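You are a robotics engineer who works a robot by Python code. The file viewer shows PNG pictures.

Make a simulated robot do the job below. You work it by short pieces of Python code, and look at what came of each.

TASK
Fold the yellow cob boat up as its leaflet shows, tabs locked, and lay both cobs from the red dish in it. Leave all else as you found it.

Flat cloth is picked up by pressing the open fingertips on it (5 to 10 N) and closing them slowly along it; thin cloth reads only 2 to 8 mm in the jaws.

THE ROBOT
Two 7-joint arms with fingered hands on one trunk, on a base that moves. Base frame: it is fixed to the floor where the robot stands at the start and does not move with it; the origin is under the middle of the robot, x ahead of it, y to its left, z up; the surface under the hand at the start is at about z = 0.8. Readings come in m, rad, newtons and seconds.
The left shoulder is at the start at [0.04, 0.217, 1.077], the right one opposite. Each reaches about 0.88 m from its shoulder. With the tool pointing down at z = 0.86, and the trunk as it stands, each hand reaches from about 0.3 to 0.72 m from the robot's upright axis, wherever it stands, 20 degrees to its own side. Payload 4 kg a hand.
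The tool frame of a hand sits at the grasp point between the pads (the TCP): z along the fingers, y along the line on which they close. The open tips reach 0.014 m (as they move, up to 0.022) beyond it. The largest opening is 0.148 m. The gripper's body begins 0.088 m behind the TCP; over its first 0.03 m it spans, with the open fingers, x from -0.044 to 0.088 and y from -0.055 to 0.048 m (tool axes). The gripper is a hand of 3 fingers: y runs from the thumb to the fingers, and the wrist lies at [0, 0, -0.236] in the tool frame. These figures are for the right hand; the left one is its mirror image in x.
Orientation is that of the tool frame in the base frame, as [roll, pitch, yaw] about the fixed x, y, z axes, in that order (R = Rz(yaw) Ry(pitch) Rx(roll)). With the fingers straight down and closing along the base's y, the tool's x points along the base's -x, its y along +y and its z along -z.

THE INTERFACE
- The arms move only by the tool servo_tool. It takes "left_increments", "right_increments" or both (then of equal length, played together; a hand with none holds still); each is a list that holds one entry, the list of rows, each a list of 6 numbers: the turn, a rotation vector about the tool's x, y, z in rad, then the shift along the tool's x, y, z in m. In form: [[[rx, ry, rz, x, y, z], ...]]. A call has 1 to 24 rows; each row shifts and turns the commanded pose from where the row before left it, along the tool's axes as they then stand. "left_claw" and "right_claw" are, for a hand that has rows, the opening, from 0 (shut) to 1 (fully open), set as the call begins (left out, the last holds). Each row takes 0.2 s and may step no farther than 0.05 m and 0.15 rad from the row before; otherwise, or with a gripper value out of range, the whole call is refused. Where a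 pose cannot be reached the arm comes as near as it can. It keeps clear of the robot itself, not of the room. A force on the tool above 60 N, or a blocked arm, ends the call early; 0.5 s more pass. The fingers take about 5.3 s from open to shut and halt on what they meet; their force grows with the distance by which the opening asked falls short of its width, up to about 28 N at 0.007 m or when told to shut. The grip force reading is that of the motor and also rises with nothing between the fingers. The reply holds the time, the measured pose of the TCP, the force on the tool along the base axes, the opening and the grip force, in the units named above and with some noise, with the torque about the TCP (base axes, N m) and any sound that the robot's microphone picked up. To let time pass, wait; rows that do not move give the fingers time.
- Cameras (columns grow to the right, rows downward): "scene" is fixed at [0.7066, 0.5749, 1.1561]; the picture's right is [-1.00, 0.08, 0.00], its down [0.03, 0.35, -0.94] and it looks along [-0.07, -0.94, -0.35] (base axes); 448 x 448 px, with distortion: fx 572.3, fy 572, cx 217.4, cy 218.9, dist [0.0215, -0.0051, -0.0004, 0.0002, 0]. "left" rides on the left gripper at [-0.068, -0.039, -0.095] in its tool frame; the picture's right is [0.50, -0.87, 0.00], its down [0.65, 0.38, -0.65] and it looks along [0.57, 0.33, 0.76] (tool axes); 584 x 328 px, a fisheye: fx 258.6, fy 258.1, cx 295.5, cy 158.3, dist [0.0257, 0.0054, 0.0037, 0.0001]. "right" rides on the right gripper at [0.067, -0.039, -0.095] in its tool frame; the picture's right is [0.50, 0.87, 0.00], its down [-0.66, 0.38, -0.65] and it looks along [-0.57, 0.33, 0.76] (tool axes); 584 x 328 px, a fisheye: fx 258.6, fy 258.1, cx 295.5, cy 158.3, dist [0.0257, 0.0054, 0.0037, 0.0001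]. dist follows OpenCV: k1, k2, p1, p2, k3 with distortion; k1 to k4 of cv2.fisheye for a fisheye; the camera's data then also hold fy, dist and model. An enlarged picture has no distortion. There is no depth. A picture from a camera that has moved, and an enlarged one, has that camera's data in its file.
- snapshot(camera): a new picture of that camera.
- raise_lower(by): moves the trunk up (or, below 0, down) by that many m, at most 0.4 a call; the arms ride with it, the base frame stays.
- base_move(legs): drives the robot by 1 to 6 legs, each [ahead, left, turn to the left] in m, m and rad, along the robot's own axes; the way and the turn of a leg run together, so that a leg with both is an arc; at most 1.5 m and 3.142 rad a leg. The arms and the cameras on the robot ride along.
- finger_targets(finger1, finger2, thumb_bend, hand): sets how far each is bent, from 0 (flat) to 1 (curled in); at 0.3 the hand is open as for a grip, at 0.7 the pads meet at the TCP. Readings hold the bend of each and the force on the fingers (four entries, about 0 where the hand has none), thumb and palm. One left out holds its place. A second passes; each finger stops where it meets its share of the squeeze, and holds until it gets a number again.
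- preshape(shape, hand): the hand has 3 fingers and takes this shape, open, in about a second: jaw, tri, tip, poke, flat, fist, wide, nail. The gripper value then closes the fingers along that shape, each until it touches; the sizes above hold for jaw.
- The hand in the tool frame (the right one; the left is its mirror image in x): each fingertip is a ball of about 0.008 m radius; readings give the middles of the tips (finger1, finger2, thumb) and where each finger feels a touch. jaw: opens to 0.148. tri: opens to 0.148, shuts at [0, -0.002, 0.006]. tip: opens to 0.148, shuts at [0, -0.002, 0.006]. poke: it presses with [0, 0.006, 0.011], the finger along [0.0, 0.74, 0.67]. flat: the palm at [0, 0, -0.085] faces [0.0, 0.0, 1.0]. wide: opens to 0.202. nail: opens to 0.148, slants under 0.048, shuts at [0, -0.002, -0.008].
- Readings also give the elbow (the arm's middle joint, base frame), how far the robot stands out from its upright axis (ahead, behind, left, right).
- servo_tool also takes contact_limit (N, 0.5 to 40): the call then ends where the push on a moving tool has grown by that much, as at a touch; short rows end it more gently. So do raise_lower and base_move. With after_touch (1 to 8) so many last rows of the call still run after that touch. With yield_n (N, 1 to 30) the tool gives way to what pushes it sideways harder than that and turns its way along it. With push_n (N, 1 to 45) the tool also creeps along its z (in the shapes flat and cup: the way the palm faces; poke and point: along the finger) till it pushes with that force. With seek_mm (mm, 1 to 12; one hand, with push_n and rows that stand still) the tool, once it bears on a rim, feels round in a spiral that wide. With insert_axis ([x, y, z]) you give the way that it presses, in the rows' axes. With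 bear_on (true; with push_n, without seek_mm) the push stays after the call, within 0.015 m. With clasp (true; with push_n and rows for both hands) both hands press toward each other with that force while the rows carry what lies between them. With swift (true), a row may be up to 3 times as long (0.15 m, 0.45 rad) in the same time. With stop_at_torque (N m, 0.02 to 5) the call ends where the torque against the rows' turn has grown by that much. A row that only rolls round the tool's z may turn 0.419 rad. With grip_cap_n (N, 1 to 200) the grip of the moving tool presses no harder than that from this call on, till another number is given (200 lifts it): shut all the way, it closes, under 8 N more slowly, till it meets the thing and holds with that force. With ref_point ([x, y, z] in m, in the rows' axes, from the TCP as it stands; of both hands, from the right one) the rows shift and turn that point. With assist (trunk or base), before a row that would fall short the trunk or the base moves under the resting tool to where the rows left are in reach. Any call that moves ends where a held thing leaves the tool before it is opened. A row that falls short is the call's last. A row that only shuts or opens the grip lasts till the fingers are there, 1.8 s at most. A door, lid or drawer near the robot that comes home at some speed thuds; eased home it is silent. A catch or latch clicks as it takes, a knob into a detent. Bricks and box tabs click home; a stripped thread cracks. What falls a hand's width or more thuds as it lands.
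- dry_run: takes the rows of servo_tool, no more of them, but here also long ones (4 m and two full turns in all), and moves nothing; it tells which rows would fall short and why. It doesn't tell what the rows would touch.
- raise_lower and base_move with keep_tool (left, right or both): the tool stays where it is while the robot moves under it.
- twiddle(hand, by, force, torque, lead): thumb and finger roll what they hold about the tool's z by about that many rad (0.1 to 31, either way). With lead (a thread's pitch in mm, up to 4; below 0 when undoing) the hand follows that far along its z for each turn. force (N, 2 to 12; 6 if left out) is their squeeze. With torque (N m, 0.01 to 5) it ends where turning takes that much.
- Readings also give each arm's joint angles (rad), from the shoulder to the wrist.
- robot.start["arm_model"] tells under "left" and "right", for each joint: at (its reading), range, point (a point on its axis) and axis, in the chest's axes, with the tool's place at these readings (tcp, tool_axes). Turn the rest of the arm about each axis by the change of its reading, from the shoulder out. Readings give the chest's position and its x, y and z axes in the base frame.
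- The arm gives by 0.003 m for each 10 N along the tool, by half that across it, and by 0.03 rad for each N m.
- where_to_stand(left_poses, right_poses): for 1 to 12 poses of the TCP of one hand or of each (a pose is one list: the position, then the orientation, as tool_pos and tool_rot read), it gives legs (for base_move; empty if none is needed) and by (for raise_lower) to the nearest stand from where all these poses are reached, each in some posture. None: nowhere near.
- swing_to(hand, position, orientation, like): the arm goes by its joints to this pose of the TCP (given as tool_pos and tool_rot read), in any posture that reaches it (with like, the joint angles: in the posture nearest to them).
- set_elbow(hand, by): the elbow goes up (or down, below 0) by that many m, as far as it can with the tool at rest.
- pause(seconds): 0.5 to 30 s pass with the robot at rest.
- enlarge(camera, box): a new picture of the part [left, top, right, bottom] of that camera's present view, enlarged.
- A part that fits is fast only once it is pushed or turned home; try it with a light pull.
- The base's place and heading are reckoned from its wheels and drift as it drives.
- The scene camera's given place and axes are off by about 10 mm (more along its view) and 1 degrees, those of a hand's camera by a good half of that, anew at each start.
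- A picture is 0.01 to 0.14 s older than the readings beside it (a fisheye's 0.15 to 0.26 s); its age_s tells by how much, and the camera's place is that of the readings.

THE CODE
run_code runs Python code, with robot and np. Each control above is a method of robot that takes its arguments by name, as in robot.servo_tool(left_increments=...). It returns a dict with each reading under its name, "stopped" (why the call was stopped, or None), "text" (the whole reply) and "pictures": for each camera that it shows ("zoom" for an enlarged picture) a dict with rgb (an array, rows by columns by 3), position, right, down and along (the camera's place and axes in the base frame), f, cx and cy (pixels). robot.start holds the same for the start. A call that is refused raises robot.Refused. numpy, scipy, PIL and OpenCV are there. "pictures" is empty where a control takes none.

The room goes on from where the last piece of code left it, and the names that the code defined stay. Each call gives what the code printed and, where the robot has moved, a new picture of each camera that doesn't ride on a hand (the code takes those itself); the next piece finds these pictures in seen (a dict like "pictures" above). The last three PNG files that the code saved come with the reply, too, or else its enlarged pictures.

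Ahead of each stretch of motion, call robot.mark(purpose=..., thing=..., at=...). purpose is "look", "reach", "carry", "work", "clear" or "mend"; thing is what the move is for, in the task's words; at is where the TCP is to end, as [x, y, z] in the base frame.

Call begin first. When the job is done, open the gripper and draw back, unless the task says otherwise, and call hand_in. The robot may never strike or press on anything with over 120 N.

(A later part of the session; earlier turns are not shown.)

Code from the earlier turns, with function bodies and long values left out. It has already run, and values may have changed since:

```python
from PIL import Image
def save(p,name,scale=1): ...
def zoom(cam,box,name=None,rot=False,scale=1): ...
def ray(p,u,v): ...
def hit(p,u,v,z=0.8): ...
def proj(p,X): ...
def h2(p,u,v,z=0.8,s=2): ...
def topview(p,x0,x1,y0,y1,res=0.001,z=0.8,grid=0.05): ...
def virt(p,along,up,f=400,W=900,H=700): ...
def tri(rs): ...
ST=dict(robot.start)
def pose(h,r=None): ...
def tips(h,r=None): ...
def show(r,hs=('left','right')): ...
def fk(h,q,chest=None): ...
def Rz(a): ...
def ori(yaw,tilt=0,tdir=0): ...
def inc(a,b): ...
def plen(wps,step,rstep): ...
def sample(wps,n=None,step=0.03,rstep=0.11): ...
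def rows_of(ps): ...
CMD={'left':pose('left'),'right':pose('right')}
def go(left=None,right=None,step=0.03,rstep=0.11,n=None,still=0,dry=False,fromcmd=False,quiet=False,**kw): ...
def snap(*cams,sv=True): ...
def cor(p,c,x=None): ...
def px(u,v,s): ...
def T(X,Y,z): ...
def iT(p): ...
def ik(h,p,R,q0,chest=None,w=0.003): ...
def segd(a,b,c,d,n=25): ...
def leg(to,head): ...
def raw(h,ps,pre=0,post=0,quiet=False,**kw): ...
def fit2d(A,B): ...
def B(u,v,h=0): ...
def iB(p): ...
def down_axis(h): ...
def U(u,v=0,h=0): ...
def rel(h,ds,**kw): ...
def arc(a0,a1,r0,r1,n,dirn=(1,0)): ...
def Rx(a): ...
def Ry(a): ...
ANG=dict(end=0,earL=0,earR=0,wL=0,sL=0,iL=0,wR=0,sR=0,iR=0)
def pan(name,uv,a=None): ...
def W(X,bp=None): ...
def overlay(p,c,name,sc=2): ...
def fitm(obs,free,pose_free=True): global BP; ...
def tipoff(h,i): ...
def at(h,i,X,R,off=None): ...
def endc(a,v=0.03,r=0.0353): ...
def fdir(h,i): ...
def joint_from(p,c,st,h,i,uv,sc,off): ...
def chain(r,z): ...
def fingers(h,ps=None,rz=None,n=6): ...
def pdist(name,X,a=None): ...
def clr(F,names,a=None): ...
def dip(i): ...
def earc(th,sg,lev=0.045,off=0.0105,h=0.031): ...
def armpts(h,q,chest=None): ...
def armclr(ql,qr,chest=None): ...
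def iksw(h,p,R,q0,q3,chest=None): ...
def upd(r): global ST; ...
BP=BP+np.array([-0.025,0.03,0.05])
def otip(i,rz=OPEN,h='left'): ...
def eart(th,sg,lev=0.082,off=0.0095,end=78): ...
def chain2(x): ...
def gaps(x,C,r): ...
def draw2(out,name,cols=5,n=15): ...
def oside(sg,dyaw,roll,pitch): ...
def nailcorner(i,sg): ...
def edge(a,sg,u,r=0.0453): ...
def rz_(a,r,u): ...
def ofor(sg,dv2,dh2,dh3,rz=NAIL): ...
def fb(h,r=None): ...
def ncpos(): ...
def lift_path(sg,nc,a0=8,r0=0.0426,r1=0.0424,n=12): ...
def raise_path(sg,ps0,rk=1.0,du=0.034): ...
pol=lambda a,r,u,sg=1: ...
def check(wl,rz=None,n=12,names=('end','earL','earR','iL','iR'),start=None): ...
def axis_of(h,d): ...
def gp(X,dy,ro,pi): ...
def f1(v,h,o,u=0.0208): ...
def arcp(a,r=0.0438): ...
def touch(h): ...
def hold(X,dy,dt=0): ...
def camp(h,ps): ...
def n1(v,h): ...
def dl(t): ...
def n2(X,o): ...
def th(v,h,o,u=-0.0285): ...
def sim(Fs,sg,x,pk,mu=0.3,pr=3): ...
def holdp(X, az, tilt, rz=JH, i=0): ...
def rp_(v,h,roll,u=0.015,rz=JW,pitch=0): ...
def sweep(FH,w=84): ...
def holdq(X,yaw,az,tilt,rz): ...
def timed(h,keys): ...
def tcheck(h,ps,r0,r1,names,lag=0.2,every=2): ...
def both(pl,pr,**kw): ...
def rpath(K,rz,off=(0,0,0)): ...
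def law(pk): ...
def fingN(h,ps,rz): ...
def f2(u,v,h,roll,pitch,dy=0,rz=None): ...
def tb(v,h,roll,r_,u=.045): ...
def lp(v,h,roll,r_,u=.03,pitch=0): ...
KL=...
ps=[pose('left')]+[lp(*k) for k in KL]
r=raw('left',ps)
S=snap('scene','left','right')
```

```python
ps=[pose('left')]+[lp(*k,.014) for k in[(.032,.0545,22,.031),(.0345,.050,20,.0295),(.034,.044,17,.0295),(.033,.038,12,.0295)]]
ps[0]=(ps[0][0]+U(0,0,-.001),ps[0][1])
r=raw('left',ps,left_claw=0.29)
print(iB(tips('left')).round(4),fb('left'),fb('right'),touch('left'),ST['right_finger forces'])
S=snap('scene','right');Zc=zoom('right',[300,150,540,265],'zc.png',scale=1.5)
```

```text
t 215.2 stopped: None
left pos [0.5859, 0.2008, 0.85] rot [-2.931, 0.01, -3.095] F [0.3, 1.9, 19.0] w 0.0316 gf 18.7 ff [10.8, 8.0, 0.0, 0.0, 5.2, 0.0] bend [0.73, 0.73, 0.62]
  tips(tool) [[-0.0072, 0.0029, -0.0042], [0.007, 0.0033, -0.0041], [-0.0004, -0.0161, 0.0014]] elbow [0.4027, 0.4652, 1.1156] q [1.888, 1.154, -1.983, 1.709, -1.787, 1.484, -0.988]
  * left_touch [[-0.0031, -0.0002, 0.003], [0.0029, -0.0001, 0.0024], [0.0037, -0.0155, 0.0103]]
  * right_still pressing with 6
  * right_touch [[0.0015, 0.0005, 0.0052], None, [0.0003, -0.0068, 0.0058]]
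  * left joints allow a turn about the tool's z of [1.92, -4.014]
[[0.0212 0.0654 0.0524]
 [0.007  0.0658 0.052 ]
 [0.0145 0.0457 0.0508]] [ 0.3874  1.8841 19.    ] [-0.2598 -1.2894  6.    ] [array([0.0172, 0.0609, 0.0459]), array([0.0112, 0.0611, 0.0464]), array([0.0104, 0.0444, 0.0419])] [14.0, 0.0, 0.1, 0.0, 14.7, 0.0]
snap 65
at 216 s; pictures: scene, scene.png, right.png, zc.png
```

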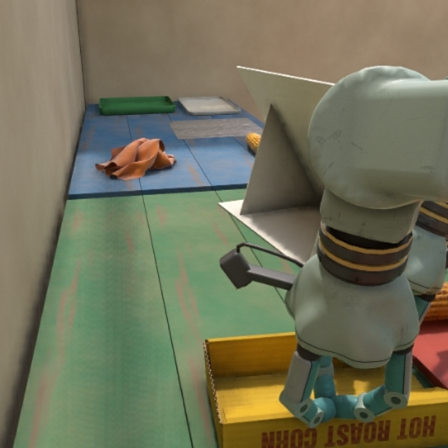

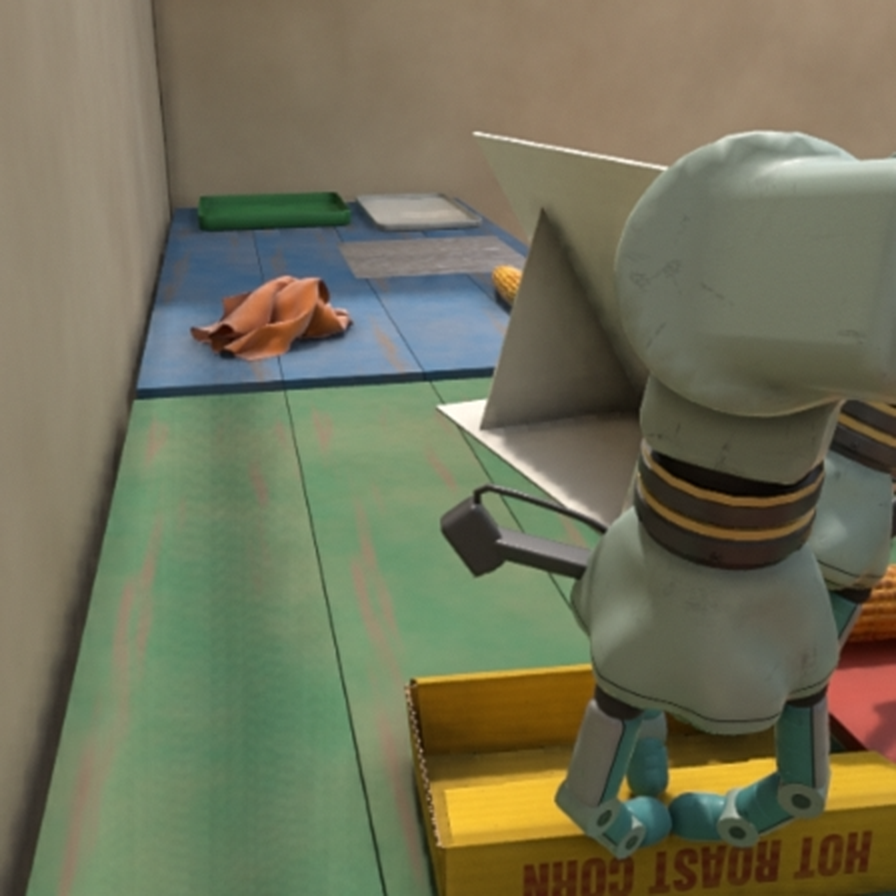

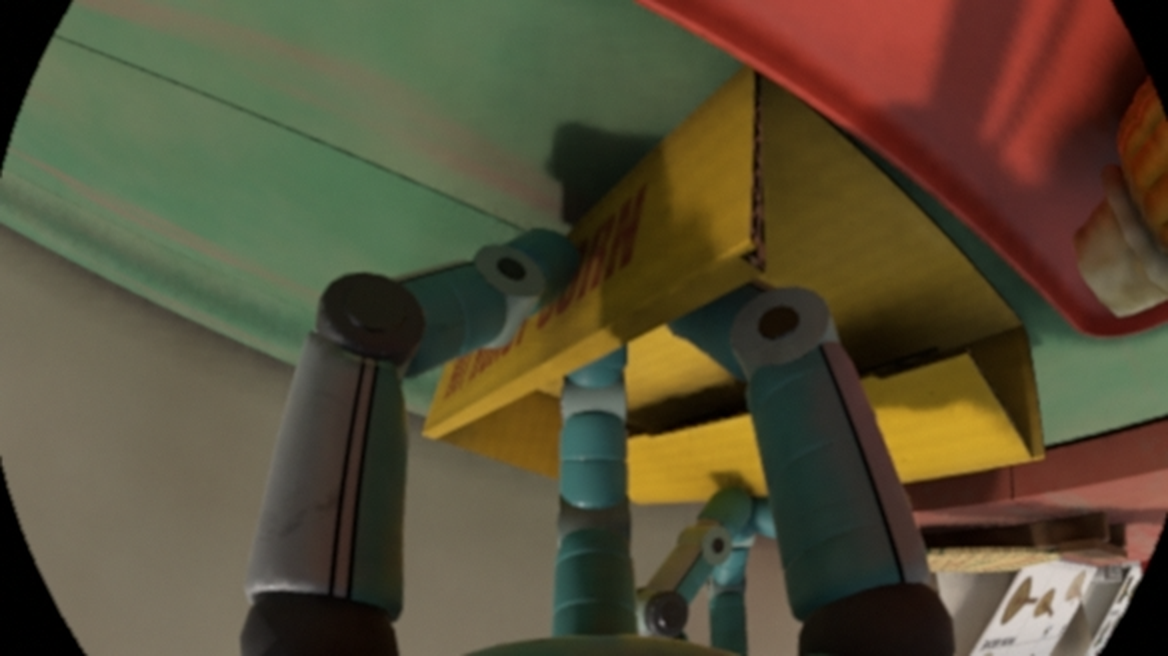

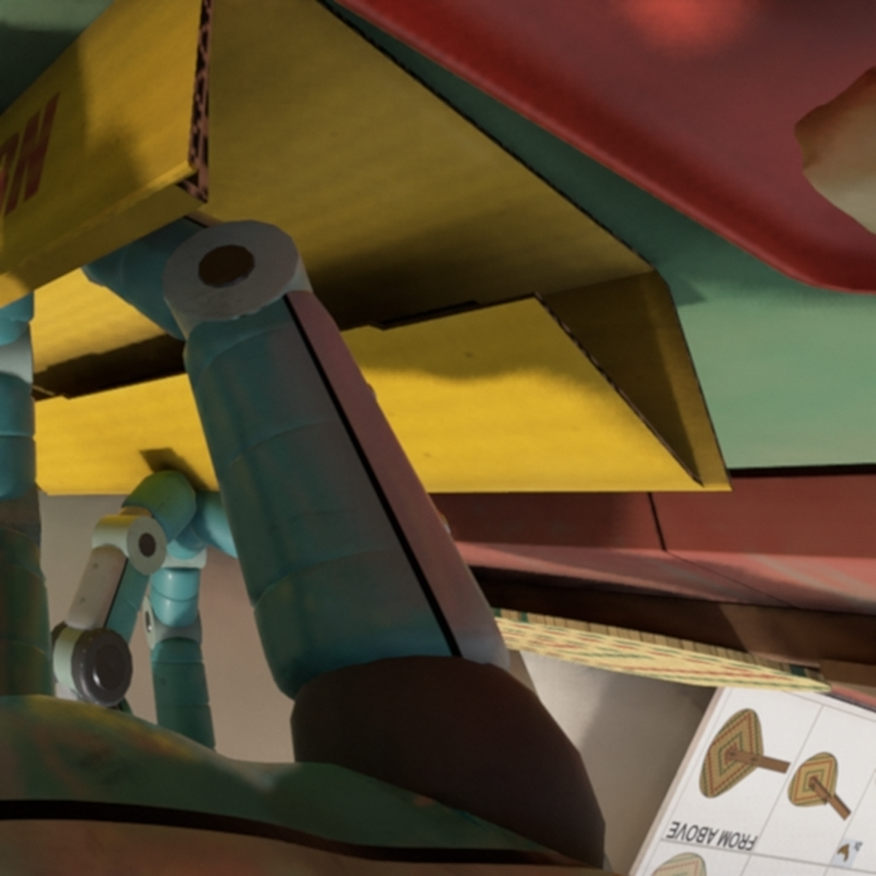

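```python
import time, inspect
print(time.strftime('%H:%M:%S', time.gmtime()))
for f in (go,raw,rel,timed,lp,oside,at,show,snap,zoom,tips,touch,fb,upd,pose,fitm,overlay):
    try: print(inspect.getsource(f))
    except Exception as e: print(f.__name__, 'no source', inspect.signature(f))
show()
```

```text
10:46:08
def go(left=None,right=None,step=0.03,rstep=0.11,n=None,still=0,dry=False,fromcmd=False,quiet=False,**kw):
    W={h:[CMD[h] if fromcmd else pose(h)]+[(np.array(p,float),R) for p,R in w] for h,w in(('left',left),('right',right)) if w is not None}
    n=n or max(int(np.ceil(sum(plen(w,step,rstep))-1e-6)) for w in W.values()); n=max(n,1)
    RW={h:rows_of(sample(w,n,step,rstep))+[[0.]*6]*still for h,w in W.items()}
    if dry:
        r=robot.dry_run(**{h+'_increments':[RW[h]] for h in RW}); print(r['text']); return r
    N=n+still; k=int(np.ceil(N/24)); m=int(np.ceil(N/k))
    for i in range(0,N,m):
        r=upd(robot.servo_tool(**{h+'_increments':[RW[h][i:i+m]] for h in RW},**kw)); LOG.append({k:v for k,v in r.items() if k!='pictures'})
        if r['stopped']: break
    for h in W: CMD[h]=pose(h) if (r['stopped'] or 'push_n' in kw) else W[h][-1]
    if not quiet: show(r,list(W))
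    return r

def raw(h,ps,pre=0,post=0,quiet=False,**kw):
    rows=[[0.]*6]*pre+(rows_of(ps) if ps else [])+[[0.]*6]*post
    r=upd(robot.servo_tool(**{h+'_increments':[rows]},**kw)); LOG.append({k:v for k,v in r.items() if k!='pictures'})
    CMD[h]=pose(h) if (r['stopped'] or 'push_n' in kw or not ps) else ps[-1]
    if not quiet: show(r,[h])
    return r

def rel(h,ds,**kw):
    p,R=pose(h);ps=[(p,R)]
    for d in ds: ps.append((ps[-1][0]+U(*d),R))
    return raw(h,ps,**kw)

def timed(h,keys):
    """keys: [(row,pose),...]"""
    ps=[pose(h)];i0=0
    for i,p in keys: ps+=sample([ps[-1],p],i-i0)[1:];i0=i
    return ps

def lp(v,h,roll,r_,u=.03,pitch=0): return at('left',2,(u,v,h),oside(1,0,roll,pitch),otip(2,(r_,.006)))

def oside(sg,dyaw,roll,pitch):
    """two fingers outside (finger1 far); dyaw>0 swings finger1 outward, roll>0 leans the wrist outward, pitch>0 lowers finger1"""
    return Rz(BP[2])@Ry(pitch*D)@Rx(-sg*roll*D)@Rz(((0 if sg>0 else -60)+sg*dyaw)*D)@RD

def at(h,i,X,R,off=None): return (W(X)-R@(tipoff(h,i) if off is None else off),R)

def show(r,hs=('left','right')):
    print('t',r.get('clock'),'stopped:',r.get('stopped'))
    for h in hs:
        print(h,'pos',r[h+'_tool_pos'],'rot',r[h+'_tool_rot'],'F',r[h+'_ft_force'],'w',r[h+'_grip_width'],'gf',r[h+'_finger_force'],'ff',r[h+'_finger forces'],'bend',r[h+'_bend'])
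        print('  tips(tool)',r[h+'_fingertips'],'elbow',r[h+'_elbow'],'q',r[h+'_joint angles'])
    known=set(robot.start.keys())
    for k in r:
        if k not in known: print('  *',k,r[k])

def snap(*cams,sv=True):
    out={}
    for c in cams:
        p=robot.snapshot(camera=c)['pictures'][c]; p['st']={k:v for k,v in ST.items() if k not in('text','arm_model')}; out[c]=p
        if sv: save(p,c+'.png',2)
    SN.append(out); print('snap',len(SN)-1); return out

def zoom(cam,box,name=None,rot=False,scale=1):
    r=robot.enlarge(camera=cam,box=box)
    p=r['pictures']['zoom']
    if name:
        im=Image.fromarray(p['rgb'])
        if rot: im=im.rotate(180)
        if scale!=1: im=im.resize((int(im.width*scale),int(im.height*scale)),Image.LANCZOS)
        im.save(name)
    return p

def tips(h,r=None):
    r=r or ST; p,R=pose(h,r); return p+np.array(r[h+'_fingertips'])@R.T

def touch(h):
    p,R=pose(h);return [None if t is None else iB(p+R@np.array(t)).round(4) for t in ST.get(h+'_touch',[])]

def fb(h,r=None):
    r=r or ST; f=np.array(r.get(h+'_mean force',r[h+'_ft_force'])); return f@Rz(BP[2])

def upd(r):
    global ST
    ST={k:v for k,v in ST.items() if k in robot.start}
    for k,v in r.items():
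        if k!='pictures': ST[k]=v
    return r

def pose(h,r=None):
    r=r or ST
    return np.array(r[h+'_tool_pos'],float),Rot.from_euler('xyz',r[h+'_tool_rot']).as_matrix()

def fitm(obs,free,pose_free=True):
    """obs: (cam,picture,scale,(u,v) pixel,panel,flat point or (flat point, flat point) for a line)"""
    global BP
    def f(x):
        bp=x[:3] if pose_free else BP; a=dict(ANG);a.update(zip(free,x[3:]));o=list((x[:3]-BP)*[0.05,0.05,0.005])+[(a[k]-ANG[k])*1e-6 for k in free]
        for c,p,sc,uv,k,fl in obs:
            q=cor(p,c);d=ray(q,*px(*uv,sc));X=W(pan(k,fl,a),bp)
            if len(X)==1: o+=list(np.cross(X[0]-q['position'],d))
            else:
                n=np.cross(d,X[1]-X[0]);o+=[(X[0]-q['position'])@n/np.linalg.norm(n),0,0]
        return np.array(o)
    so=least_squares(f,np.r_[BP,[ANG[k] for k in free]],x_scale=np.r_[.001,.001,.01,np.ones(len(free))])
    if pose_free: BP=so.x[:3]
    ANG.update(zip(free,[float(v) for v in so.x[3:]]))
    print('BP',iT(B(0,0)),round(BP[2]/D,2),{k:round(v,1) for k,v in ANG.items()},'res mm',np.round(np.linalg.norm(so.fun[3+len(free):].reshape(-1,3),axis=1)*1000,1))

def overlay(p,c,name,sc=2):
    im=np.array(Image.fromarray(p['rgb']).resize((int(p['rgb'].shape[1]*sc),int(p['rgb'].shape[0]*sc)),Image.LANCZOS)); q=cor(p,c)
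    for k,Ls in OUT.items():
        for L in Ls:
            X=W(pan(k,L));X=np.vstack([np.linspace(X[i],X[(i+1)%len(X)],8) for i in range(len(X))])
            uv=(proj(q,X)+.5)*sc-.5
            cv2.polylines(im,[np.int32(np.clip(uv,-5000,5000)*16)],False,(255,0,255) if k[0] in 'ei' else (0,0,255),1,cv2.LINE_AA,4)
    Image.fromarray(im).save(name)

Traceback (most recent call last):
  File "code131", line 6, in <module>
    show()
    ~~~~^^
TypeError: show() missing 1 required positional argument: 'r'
at 216 s; pictures: none, as the robot has not moved
```

```python
show(ST)
print(iB(tips('left')) if False else [iB(t).round(4) for t in tips('left')], touch('left'), fb('left'), fb('right'))
s=snap('scene','left','right')
print(ANG, BP)
print(CMD['left'][0], pose('left')[0])
```

```text
t 215.2 stopped: None
left pos [0.5859, 0.2008, 0.85] rot [-2.931, 0.01, -3.095] F [0.3, 1.9, 19.0] w 0.0316 gf 18.7 ff [10.8, 8.0, 0.0, 0.0, 5.2, 0.0] bend [0.73, 0.73, 0.62]
  tips(tool) [[-0.0072, 0.0029, -0.0042], [0.007, 0.0033, -0.0041], [-0.0004, -0.0161, 0.0014]] elbow [0.4027, 0.4652, 1.1156] q [1.888, 1.154, -1.983, 1.709, -1.787, 1.484, -0.988]
right pos [0.5314, 0.0769, 0.8266] rot [-3.138, 0.437, -3.057] F [-0.2, -1.3, 6.0] w 0.0064 gf 11.6 ff [14.0, 0.0, 0.1, 0.0, 14.7, 0.0] bend [0.71, 0.7, 0.67]
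  tips(tool) [[0.0032, 0.0048, 0.005], [-0.0072, 0.0052, 0.0042], [-0.0008, -0.0116, 0.0058]] elbow [0.2766, -0.1614, 1.0544] q [1.524, -0.307, -1.621, 1.251, -2.442, 1.548, 2.187]
  * left_touch [[-0.0031, -0.0002, 0.003], [0.0029, -0.0001, 0.0024], [0.0037, -0.0155, 0.0103]]
  * right_still pressing with 6
  * right_touch [[0.0015, 0.0005, 0.0052], None, [0.0003, -0.0068, 0.0058]]
  * left joints allow a turn about the tool's z of [1.92, -4.014]
[array([0.0212, 0.0654, 0.0524]), array([0.007 , 0.0658, 0.052 ]), array([0.0145, 0.0457, 0.0508])] [array([0.0172, 0.0609, 0.0459]), array([0.0112, 0.0611, 0.0464]), array([0.0104, 0.0444, 0.0419])] [ 0.3874  1.8841 19.    ] [-0.2598 -1.2894  6.    ]
snap 66
{'end': 88.1211614984881, 'earL': 101.31849373856481, 'earR': 90, 'wL': 93.46178450892583, 'sL': 55, 'iL': 23.6114871752539, 'wR': 89, 'sR': 95, 'iR': 85} [0.5747 0.1385 0.0462]
[0.5858 0.2022 0.8389] [0.5859 0.2008 0.85  ]
at 216 s; pictures: scene.png, left.png, right.png
```

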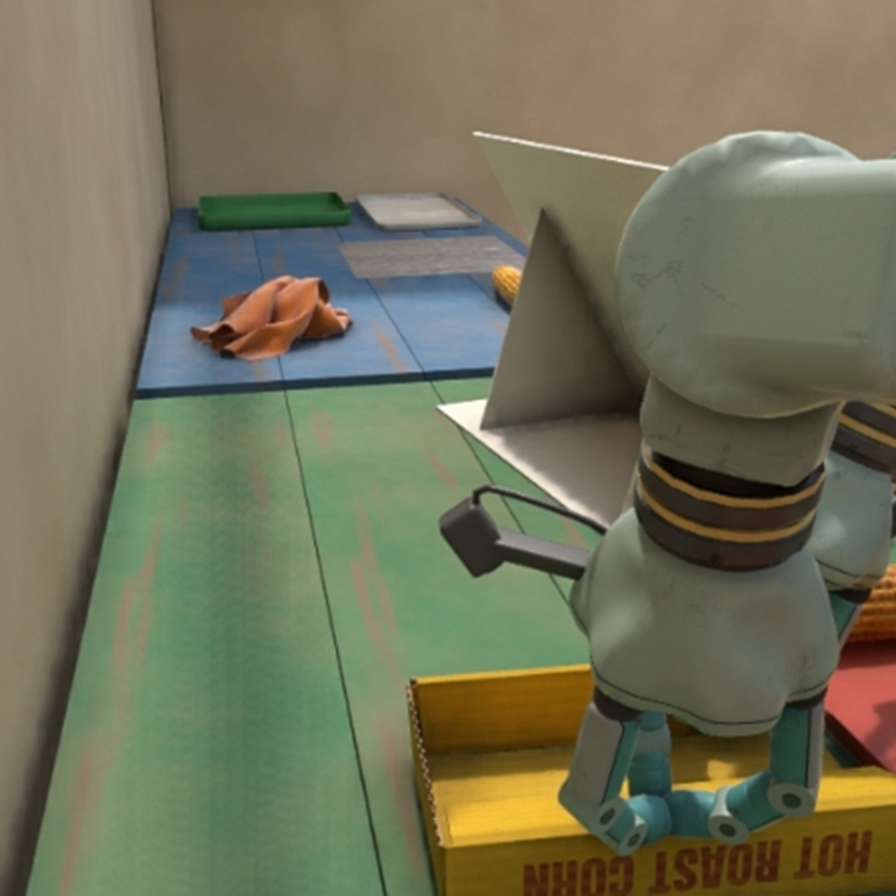

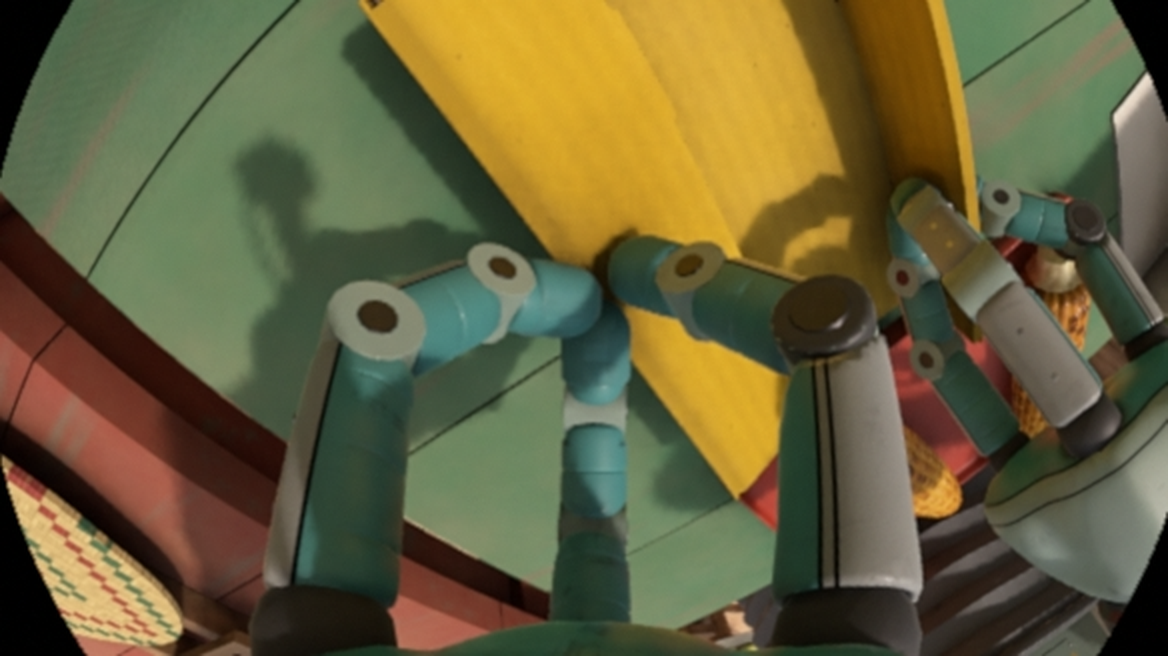

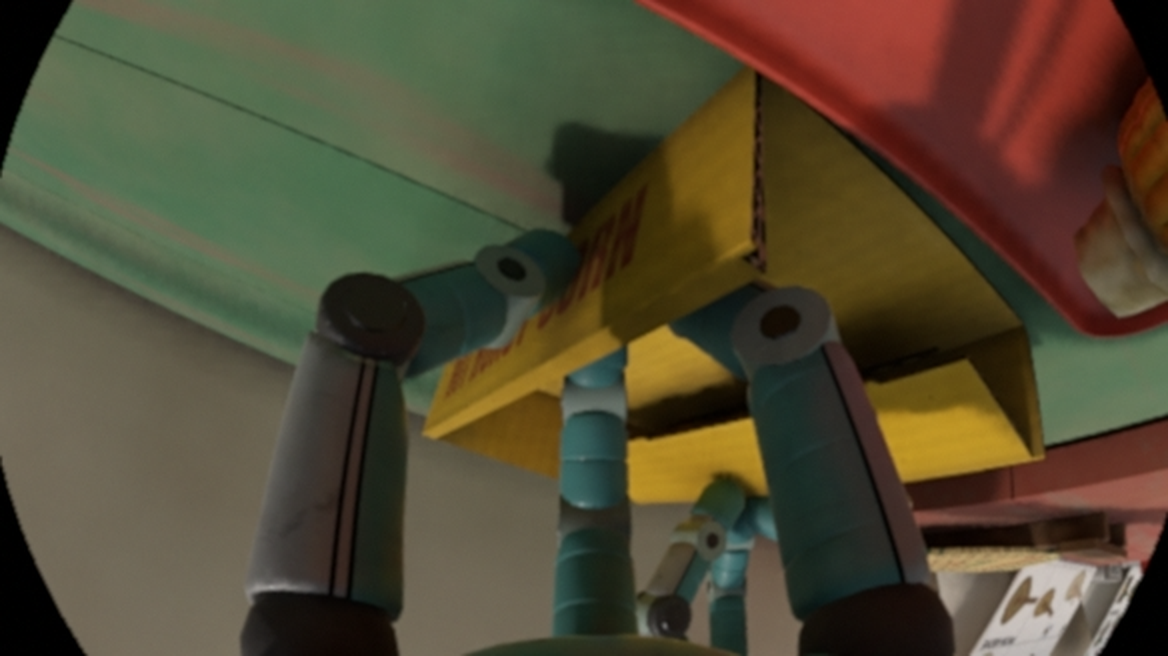

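```python
keys=[lp(.033,.044,17,.0317,.014),lp(.031,.034,8,.0317,.014),lp(.034,.022,-4,.0317,.014),lp(.0385,.0125,-14,.0317,.014)]
for k in keys:
    F=fingers('left',k,(.0317,.006)); print(iB(k[0]).round(4),F[:,-1].round(4).tolist())
```

```text
[0.014  0.0651 0.0405] [[0.0415, 0.0785, 0.0301], [-0.0135, 0.0785, 0.0301], [0.014, 0.033, 0.044]]
[0.014  0.0632 0.0355] [[0.0415, 0.0781, 0.0274], [-0.0135, 0.0781, 0.0274], [0.014, 0.031, 0.034]]
[0.014  0.0652 0.0302] [[0.0415, 0.0814, 0.0253], [-0.0135, 0.0814, 0.0253], [0.014, 0.034, 0.022]]
[0.014  0.0678 0.026 ] [[0.0415, 0.0846, 0.024], [-0.0135, 0.0846, 0.024], [0.014, 0.0385, 0.0125]]
at 216 s; pictures: none, as the robot has not moved
```

```python
check(keys,(.0317,.006),n=8,names=('end','earL','wR','iR','base'))
R15=oside(1,0,15,0)
up=(W((.014,.0635,.056)),R15)
ps=[CMD['left']]+sample([CMD['left'],up],3)[1:]+[up]*5+sample([up,keys[0]],5)[1:]
robot.mark(purpose='mend',thing='left inner flap of the cob boat',at=[float(x) for x in keys[0][0]])
r=raw('left',ps,left_claw=0.32)
print([iB(t).round(4) for t in tips('left')], touch('left'), fb('left'), fb('right'))
s=snap('scene','left','right')
```

```text
[0.014 0.062 0.049] {'end': 52.6, 'earL': 13.9, 'wR': 80.7, 'iR': 74.2, 'base': 32.9} hand 0.072 0.0 1.71 (0.078, 0.322)
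[0.014 0.065 0.041] {'end': 52.6, 'earL': 8.1, 'wR': 84.2, 'iR': 77.5, 'base': 25.8} hand 0.077 0.0 1.71 (0.086, 0.335)
[0.014 0.064 0.038] {'end': 51.9, 'earL': 5.5, 'wR': 81.2, 'iR': 74.4, 'base': 23.9} hand 0.074 0.0 1.7 (0.081, 0.329)
[0.014 0.063 0.036] {'end': 50.9, 'earL': 4.3, 'wR': 77.3, 'iR': 70.6, 'base': 22.6} hand 0.07 0.0 1.7 (0.073, 0.314)
[0.014 0.064 0.034] {'end': 50.4, 'earL': 3.0, 'wR': 73.9, 'iR': 67.4, 'base': 22.0} hand 0.067 0.0 1.69 (0.067, 0.298)
[0.014 0.065 0.032] {'end': 49.9, 'earL': 1.9, 'wR': 69.6, 'iR': 63.3, 'base': 17.5} hand 0.065 0.0 1.68 (0.061, 0.281)
[0.014 0.065 0.03 ] {'end': 49.3, 'earL': 0.6, 'wR': 65.1, 'iR': 58.6, 'base': 13.0} hand 0.064 0.0 1.67 (0.055, 0.265)
[0.014 0.067 0.028] {'end': 48.7, 'earL': -1.3, 'wR': 61.6, 'iR': 55.0, 'base': 8.7} hand 0.063 0.0 1.65 (0.05, 0.25)
[0.014 0.068 0.026] {'end': 47.9, 'earL': -3.4, 'wR': 59.0, 'iR': 52.2, 'base': 4.5} hand 0.063 0.0 1.63 (0.045, 0.234)
t 219.1 stopped: None
left pos [0.5836, 0.2047, 0.8426] rot [-2.85, 0.003, -3.094] F [0.3, 0.0, 2.7] w 0.0486 gf 0.0 ff [0.0, 0.0, 0.1, 0.0, 2.4, 0.1] bend [0.57, 0.57, 0.57]
  tips(tool) [[-0.0276, 0.0161, 0.0055], [0.0287, 0.0159, 0.0067], [0.0006, -0.032, 0.0068]] elbow [0.3964, 0.4806, 1.1062] q [1.848, 1.21, -1.95, 1.723, -1.737, 1.414, -1.005]
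  * left_touch [None, None, [-0.0005, -0.0297, 0.0115]]
  * right_still pressing with 6
  * right_touch [[0.0028, 0.0012, 0.0051], None, [0.0001, -0.0063, 0.0059]]
  * left joints allow a turn about the tool's z of [1.92, -4.014]
[array([0.0396, 0.0796, 0.0316]), array([-0.0167,  0.079 ,  0.0303]), array([0.0114, 0.0331, 0.0441])] [None, None, array([0.0125, 0.0339, 0.0389])] [ 0.2997 -0.0139  2.7   ] [-0.1876 -1.8934  5.4   ]
snap 67
at 219 s; pictures: scene, scene.png, left.png, right.png
```

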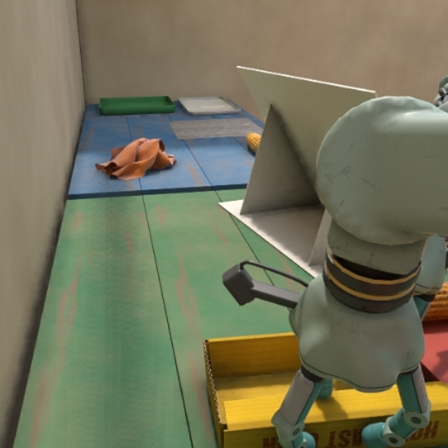

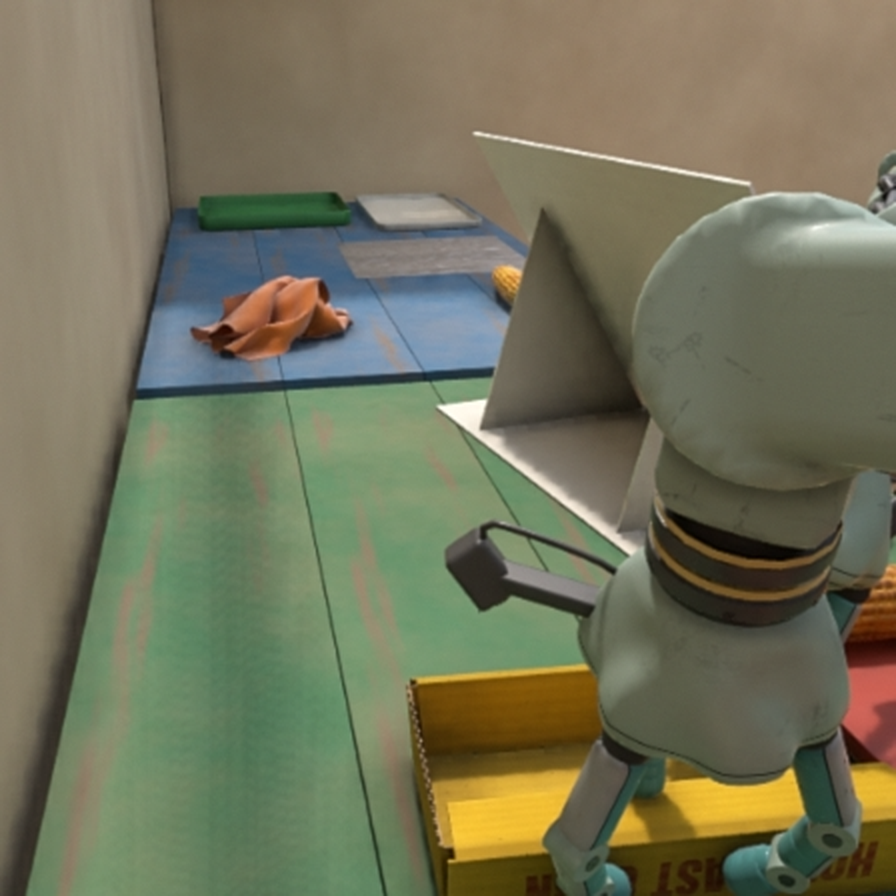

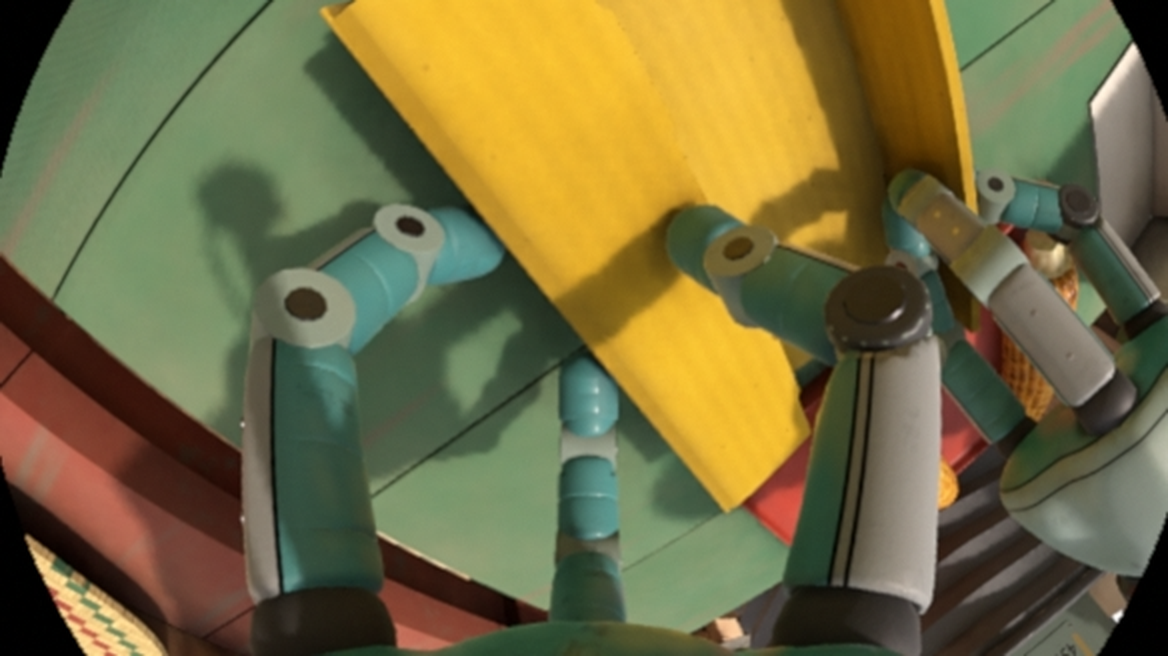

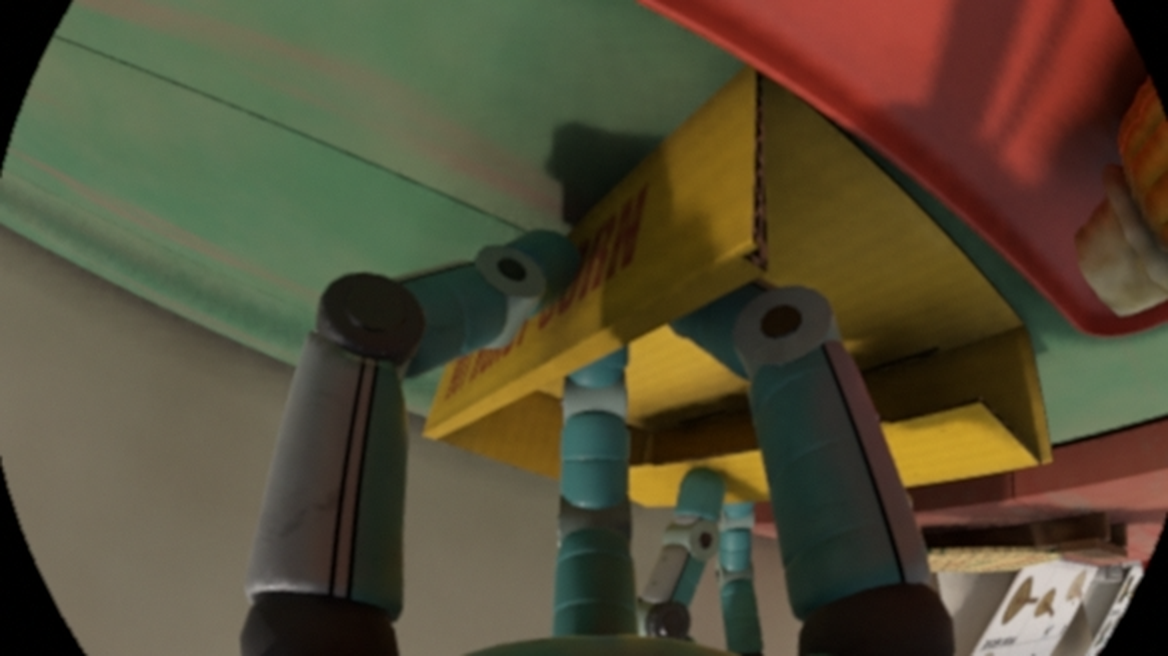

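```python
z=zoom('right',[290,170,410,260],'z.png')
im=np.asarray(z['rgb']).astype(float); Image.fromarray((255*(im/255)**0.55).astype('uint8')).resize((900,int(900*im.shape[0]/im.shape[1]))).save('z.png')
z2=zoom('scene',[190,330,310,448],'z2.png')
```

```text
at 219 s; pictures: z.png, z2.png
```

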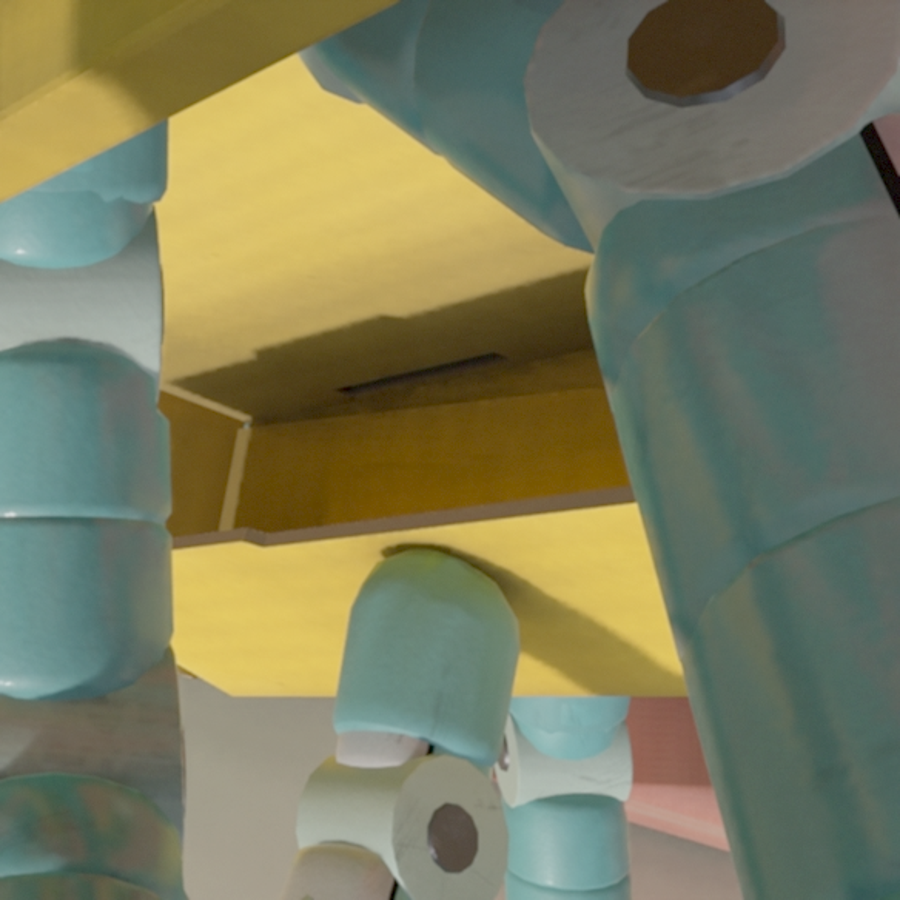

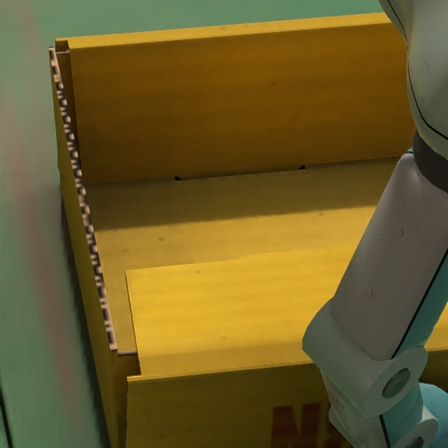

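```python
robot.mark(purpose='work',thing='left inner flap of the cob boat',at=[float(x) for x in keys[3][0]])
ps=[CMD['left']]+sample([CMD['left'],keys[1]],3)[1:]+sample([keys[1],keys[2]],4)[1:]+sample([keys[2],keys[3]],4)[1:]
r=raw('left',ps,contact_limit=10)
print([iB(t).round(4) for t in tips('left')], touch('left'), fb('left'), fb('right'))
s=snap('scene','left','right')
```

```text
t 221.9 stopped: None
left pos [0.5858, 0.2069, 0.8283] rot [2.89, 0.0, -3.093] F [-0.7, -1.5, 1.8] w 0.048 gf 0.0 ff [0.0, 0.0, 0.0, 0.0, 2.4, 0.1] bend [0.57, 0.57, 0.57]
  tips(tool) [[-0.0276, 0.0161, 0.0055], [0.0287, 0.0159, 0.0067], [0.0006, -0.032, 0.0068]] elbow [0.4468, 0.3775, 1.145] q [1.922, 0.871, -2.171, 1.641, -2.005, 1.772, -0.915]
  * left_touch [None, None, [-0.0005, -0.0275, 0.01]]
  * right_still pressing with 6
  * right_touch [[0.0029, 0.0014, 0.0043], [-0.0038, 0.0024, 0.0036], [-0.0006, -0.0069, 0.0057]]
  * left joints allow a turn about the tool's z of [2.094, -4.363]
[array([0.0418, 0.0848, 0.0258]), array([-0.0145,  0.0848,  0.0246]), array([0.0137, 0.0385, 0.0125])] [None, None, array([0.0148, 0.0437, 0.0106])] [-0.7685 -1.4661  1.8   ] [ 0.6577 -0.9314  5.7   ]
snap 68
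at 222 s; pictures: scene, scene.png, left.png, right.png
```

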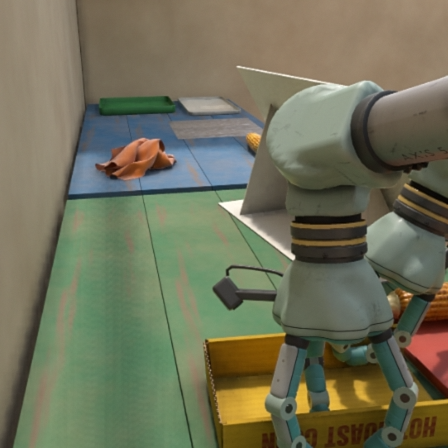

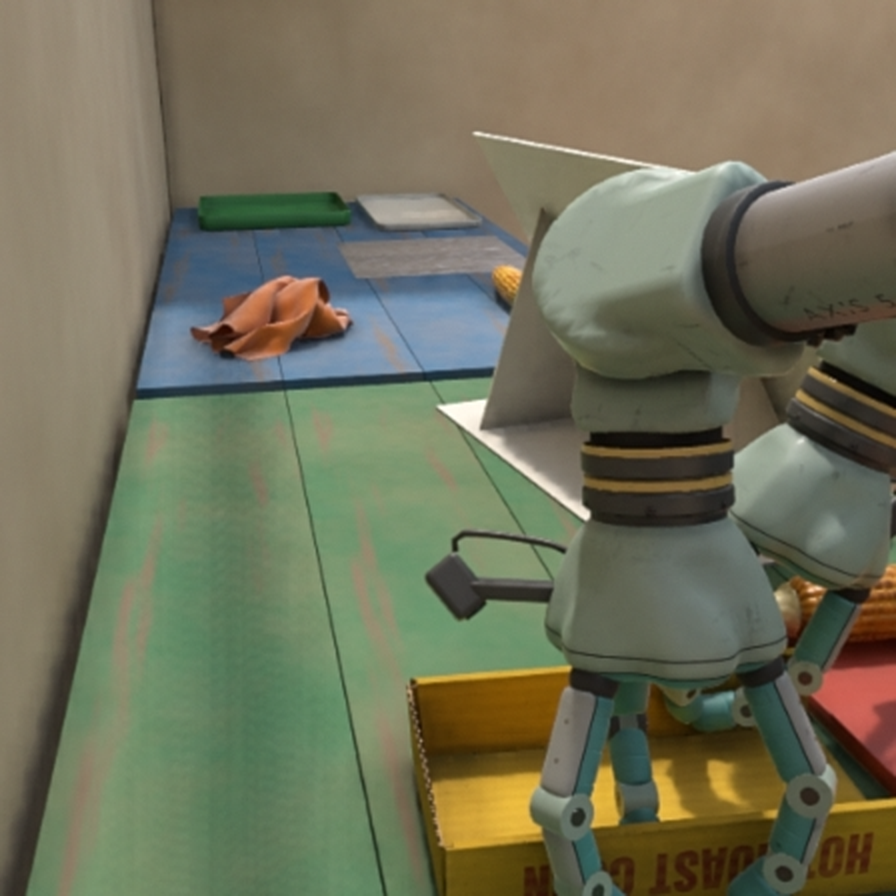

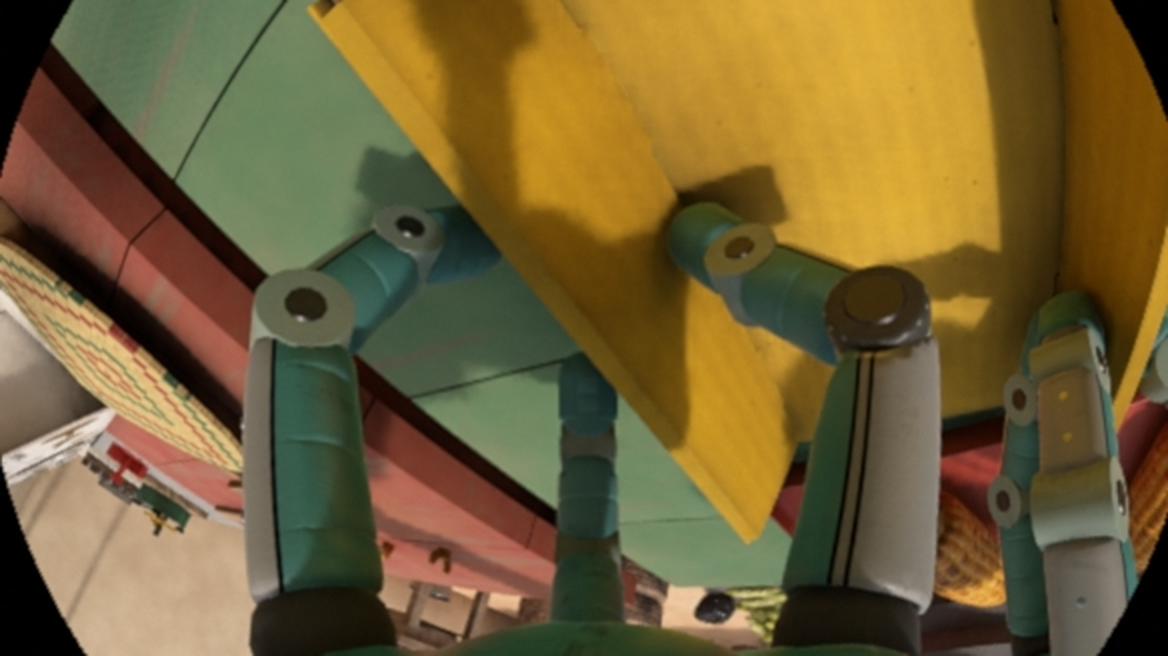

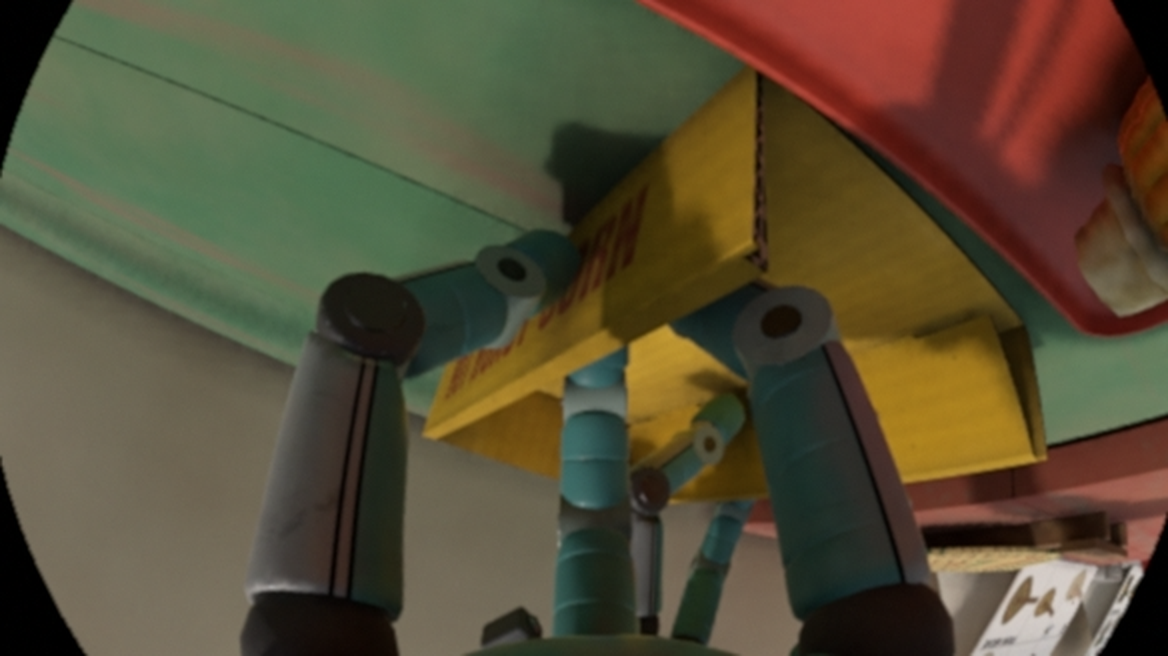

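```python
p,R=CMD['left']
robot.mark(purpose='work',thing='left tabs of the cob boat',at=[float(x) for x in p+U(0,-.001,-.001)])
ps=[(p,R)]*4+[(p+U(0,-.0005,-.0005),R),(p+U(0,-.001,-.001),R)]
r=raw('left',ps,post=10,left_claw=0,grip_cap_n=200)
print(r['text'][:1500])
print([iB(t).round(4) for t in tips('left')], touch('left'), fb('left'), fb('right'))
s=snap('scene','left','right')
```

```text
t 227.2 stopped: None
left pos [0.5844, 0.2056, 0.8264] rot [2.89, 0.0, -3.093] F [0.0, 1.5, 1.6] w 0.0217 gf 4.8 ff [0.0, 0.1, 0.0, 0.1, 2.6, 0.1] bend [0.71, 0.71, 0.58]
  tips(tool) [[-0.0059, 0.0036, 0.0053], [0.0068, 0.003, 0.0058], [0.0, -0.0275, 0.0044]] elbow [0.4423, 0.3751, 1.1443] q [1.918, 0.866, -2.171, 1.639, -2.005, 1.77, -0.911]
  * left_mean force [-0.78, 1.11, 1.55]
  * left_touch [None, None, [-0.0001, -0.0225, 0.0087]]
  * right_mean force [0.92, -0.36, 5.83]
  * right_still pressing with 6
  * right_touch [[0.0031, 0.0024, 0.0049], None, [0.0004, -0.0072, 0.0058]]
  * left joints allow a turn about the tool's z of [2.094, -4.363]
  * heard click, click
clock: 227.2
left_tool_pos: [0.5844, 0.2056, 0.8264]
left_tool_rot: [2.89, 0.0, -3.093]
left_ft_force: [0.0, 1.5, 1.6]
left_mean force: [-0.78, 1.11, 1.55]
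left_wrist_torque: [-0.02, -0.02, -0.02]
left_grip_width: 0.0217
left_finger_force: 4.8
left_shape: jaw
left_bend: [0.71, 0.71, 0.58]
left_finger forces: [0.0, 0.1, 0.0, 0.1, 2.6, 0.1]
left_fingertips: [[-0.0059, 0.0036, 0.0053], [0.0068, 0.003, 0.0058], [0.0, -0.0275, 0.0044]]
left_touch: [-, -, [-0.0001, -0.0225, 0.0087]]
left_joint angles: [1.918, 0.866, -2.171, 1.639, -2.005, 1.77, -0.911]
left_elbow: [0.4423, 0.3751, 1.1443]
right_tool_pos: [0.5324, 0.0768, 0.8263]
right_tool_rot: [-3.135, 0.435, -3.06]
right_ft_force: [0.7, 1.1, 5.3]
right_mean force: [0.92, -0.36, 5.83]
right_still pressing with: 6
right_wrist_torque: [-0.05, -0.02, 0.0]
right_grip_width: 0.007
right_finger_force: 12.3
right_shape: jaw
right_bend: [0.71, 0.71, 0.67]
right_finger forces: [13.8, 0.0, 0.0, 0.0, 13.8, 0.1]
right_fingertips: [[0.0052, 0.005, 0.0051], [-0.0065, 0.0054, 0.004], [-0.0008, -0.0116, 0.0058]]
right_touch: [[0.0031, 0.0024, 0.0049], -, [0.0004, -0.0072, 0.0058]]
right_joint angles: [1.525, -0.305, -1.621, 1.262, -2.443, 1.553, 2.194]
right_elbow: [0.2753, -0.1635, 1.057]
left joints allow a turn about the tool's z of: [2.094, -4.363]
trunk travel left (down, up): [-0.246, 0.26]
robot x, y, heading: [-0.0281, 0.0712, -0.472]
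stands out: [0.609, 0.276, 0.561, 0.283]
chest position: [-0.021, 0.0775, 1.0715]
chest axes: [[0.8918, -
[array([0.0187, 0.0714, 0.021 ]), array([0.006 , 0.0709, 0.0203]), array([0.0129, 0.041 , 0.0141])] [None, None, array([0.0129, 0.0469, 0.0112])] [-0.7279  1.1448  1.55  ] [ 0.9024 -0.4021  5.83  ]
snap 69
at 227 s; pictures: scene, scene.png, left.png, right.png
```

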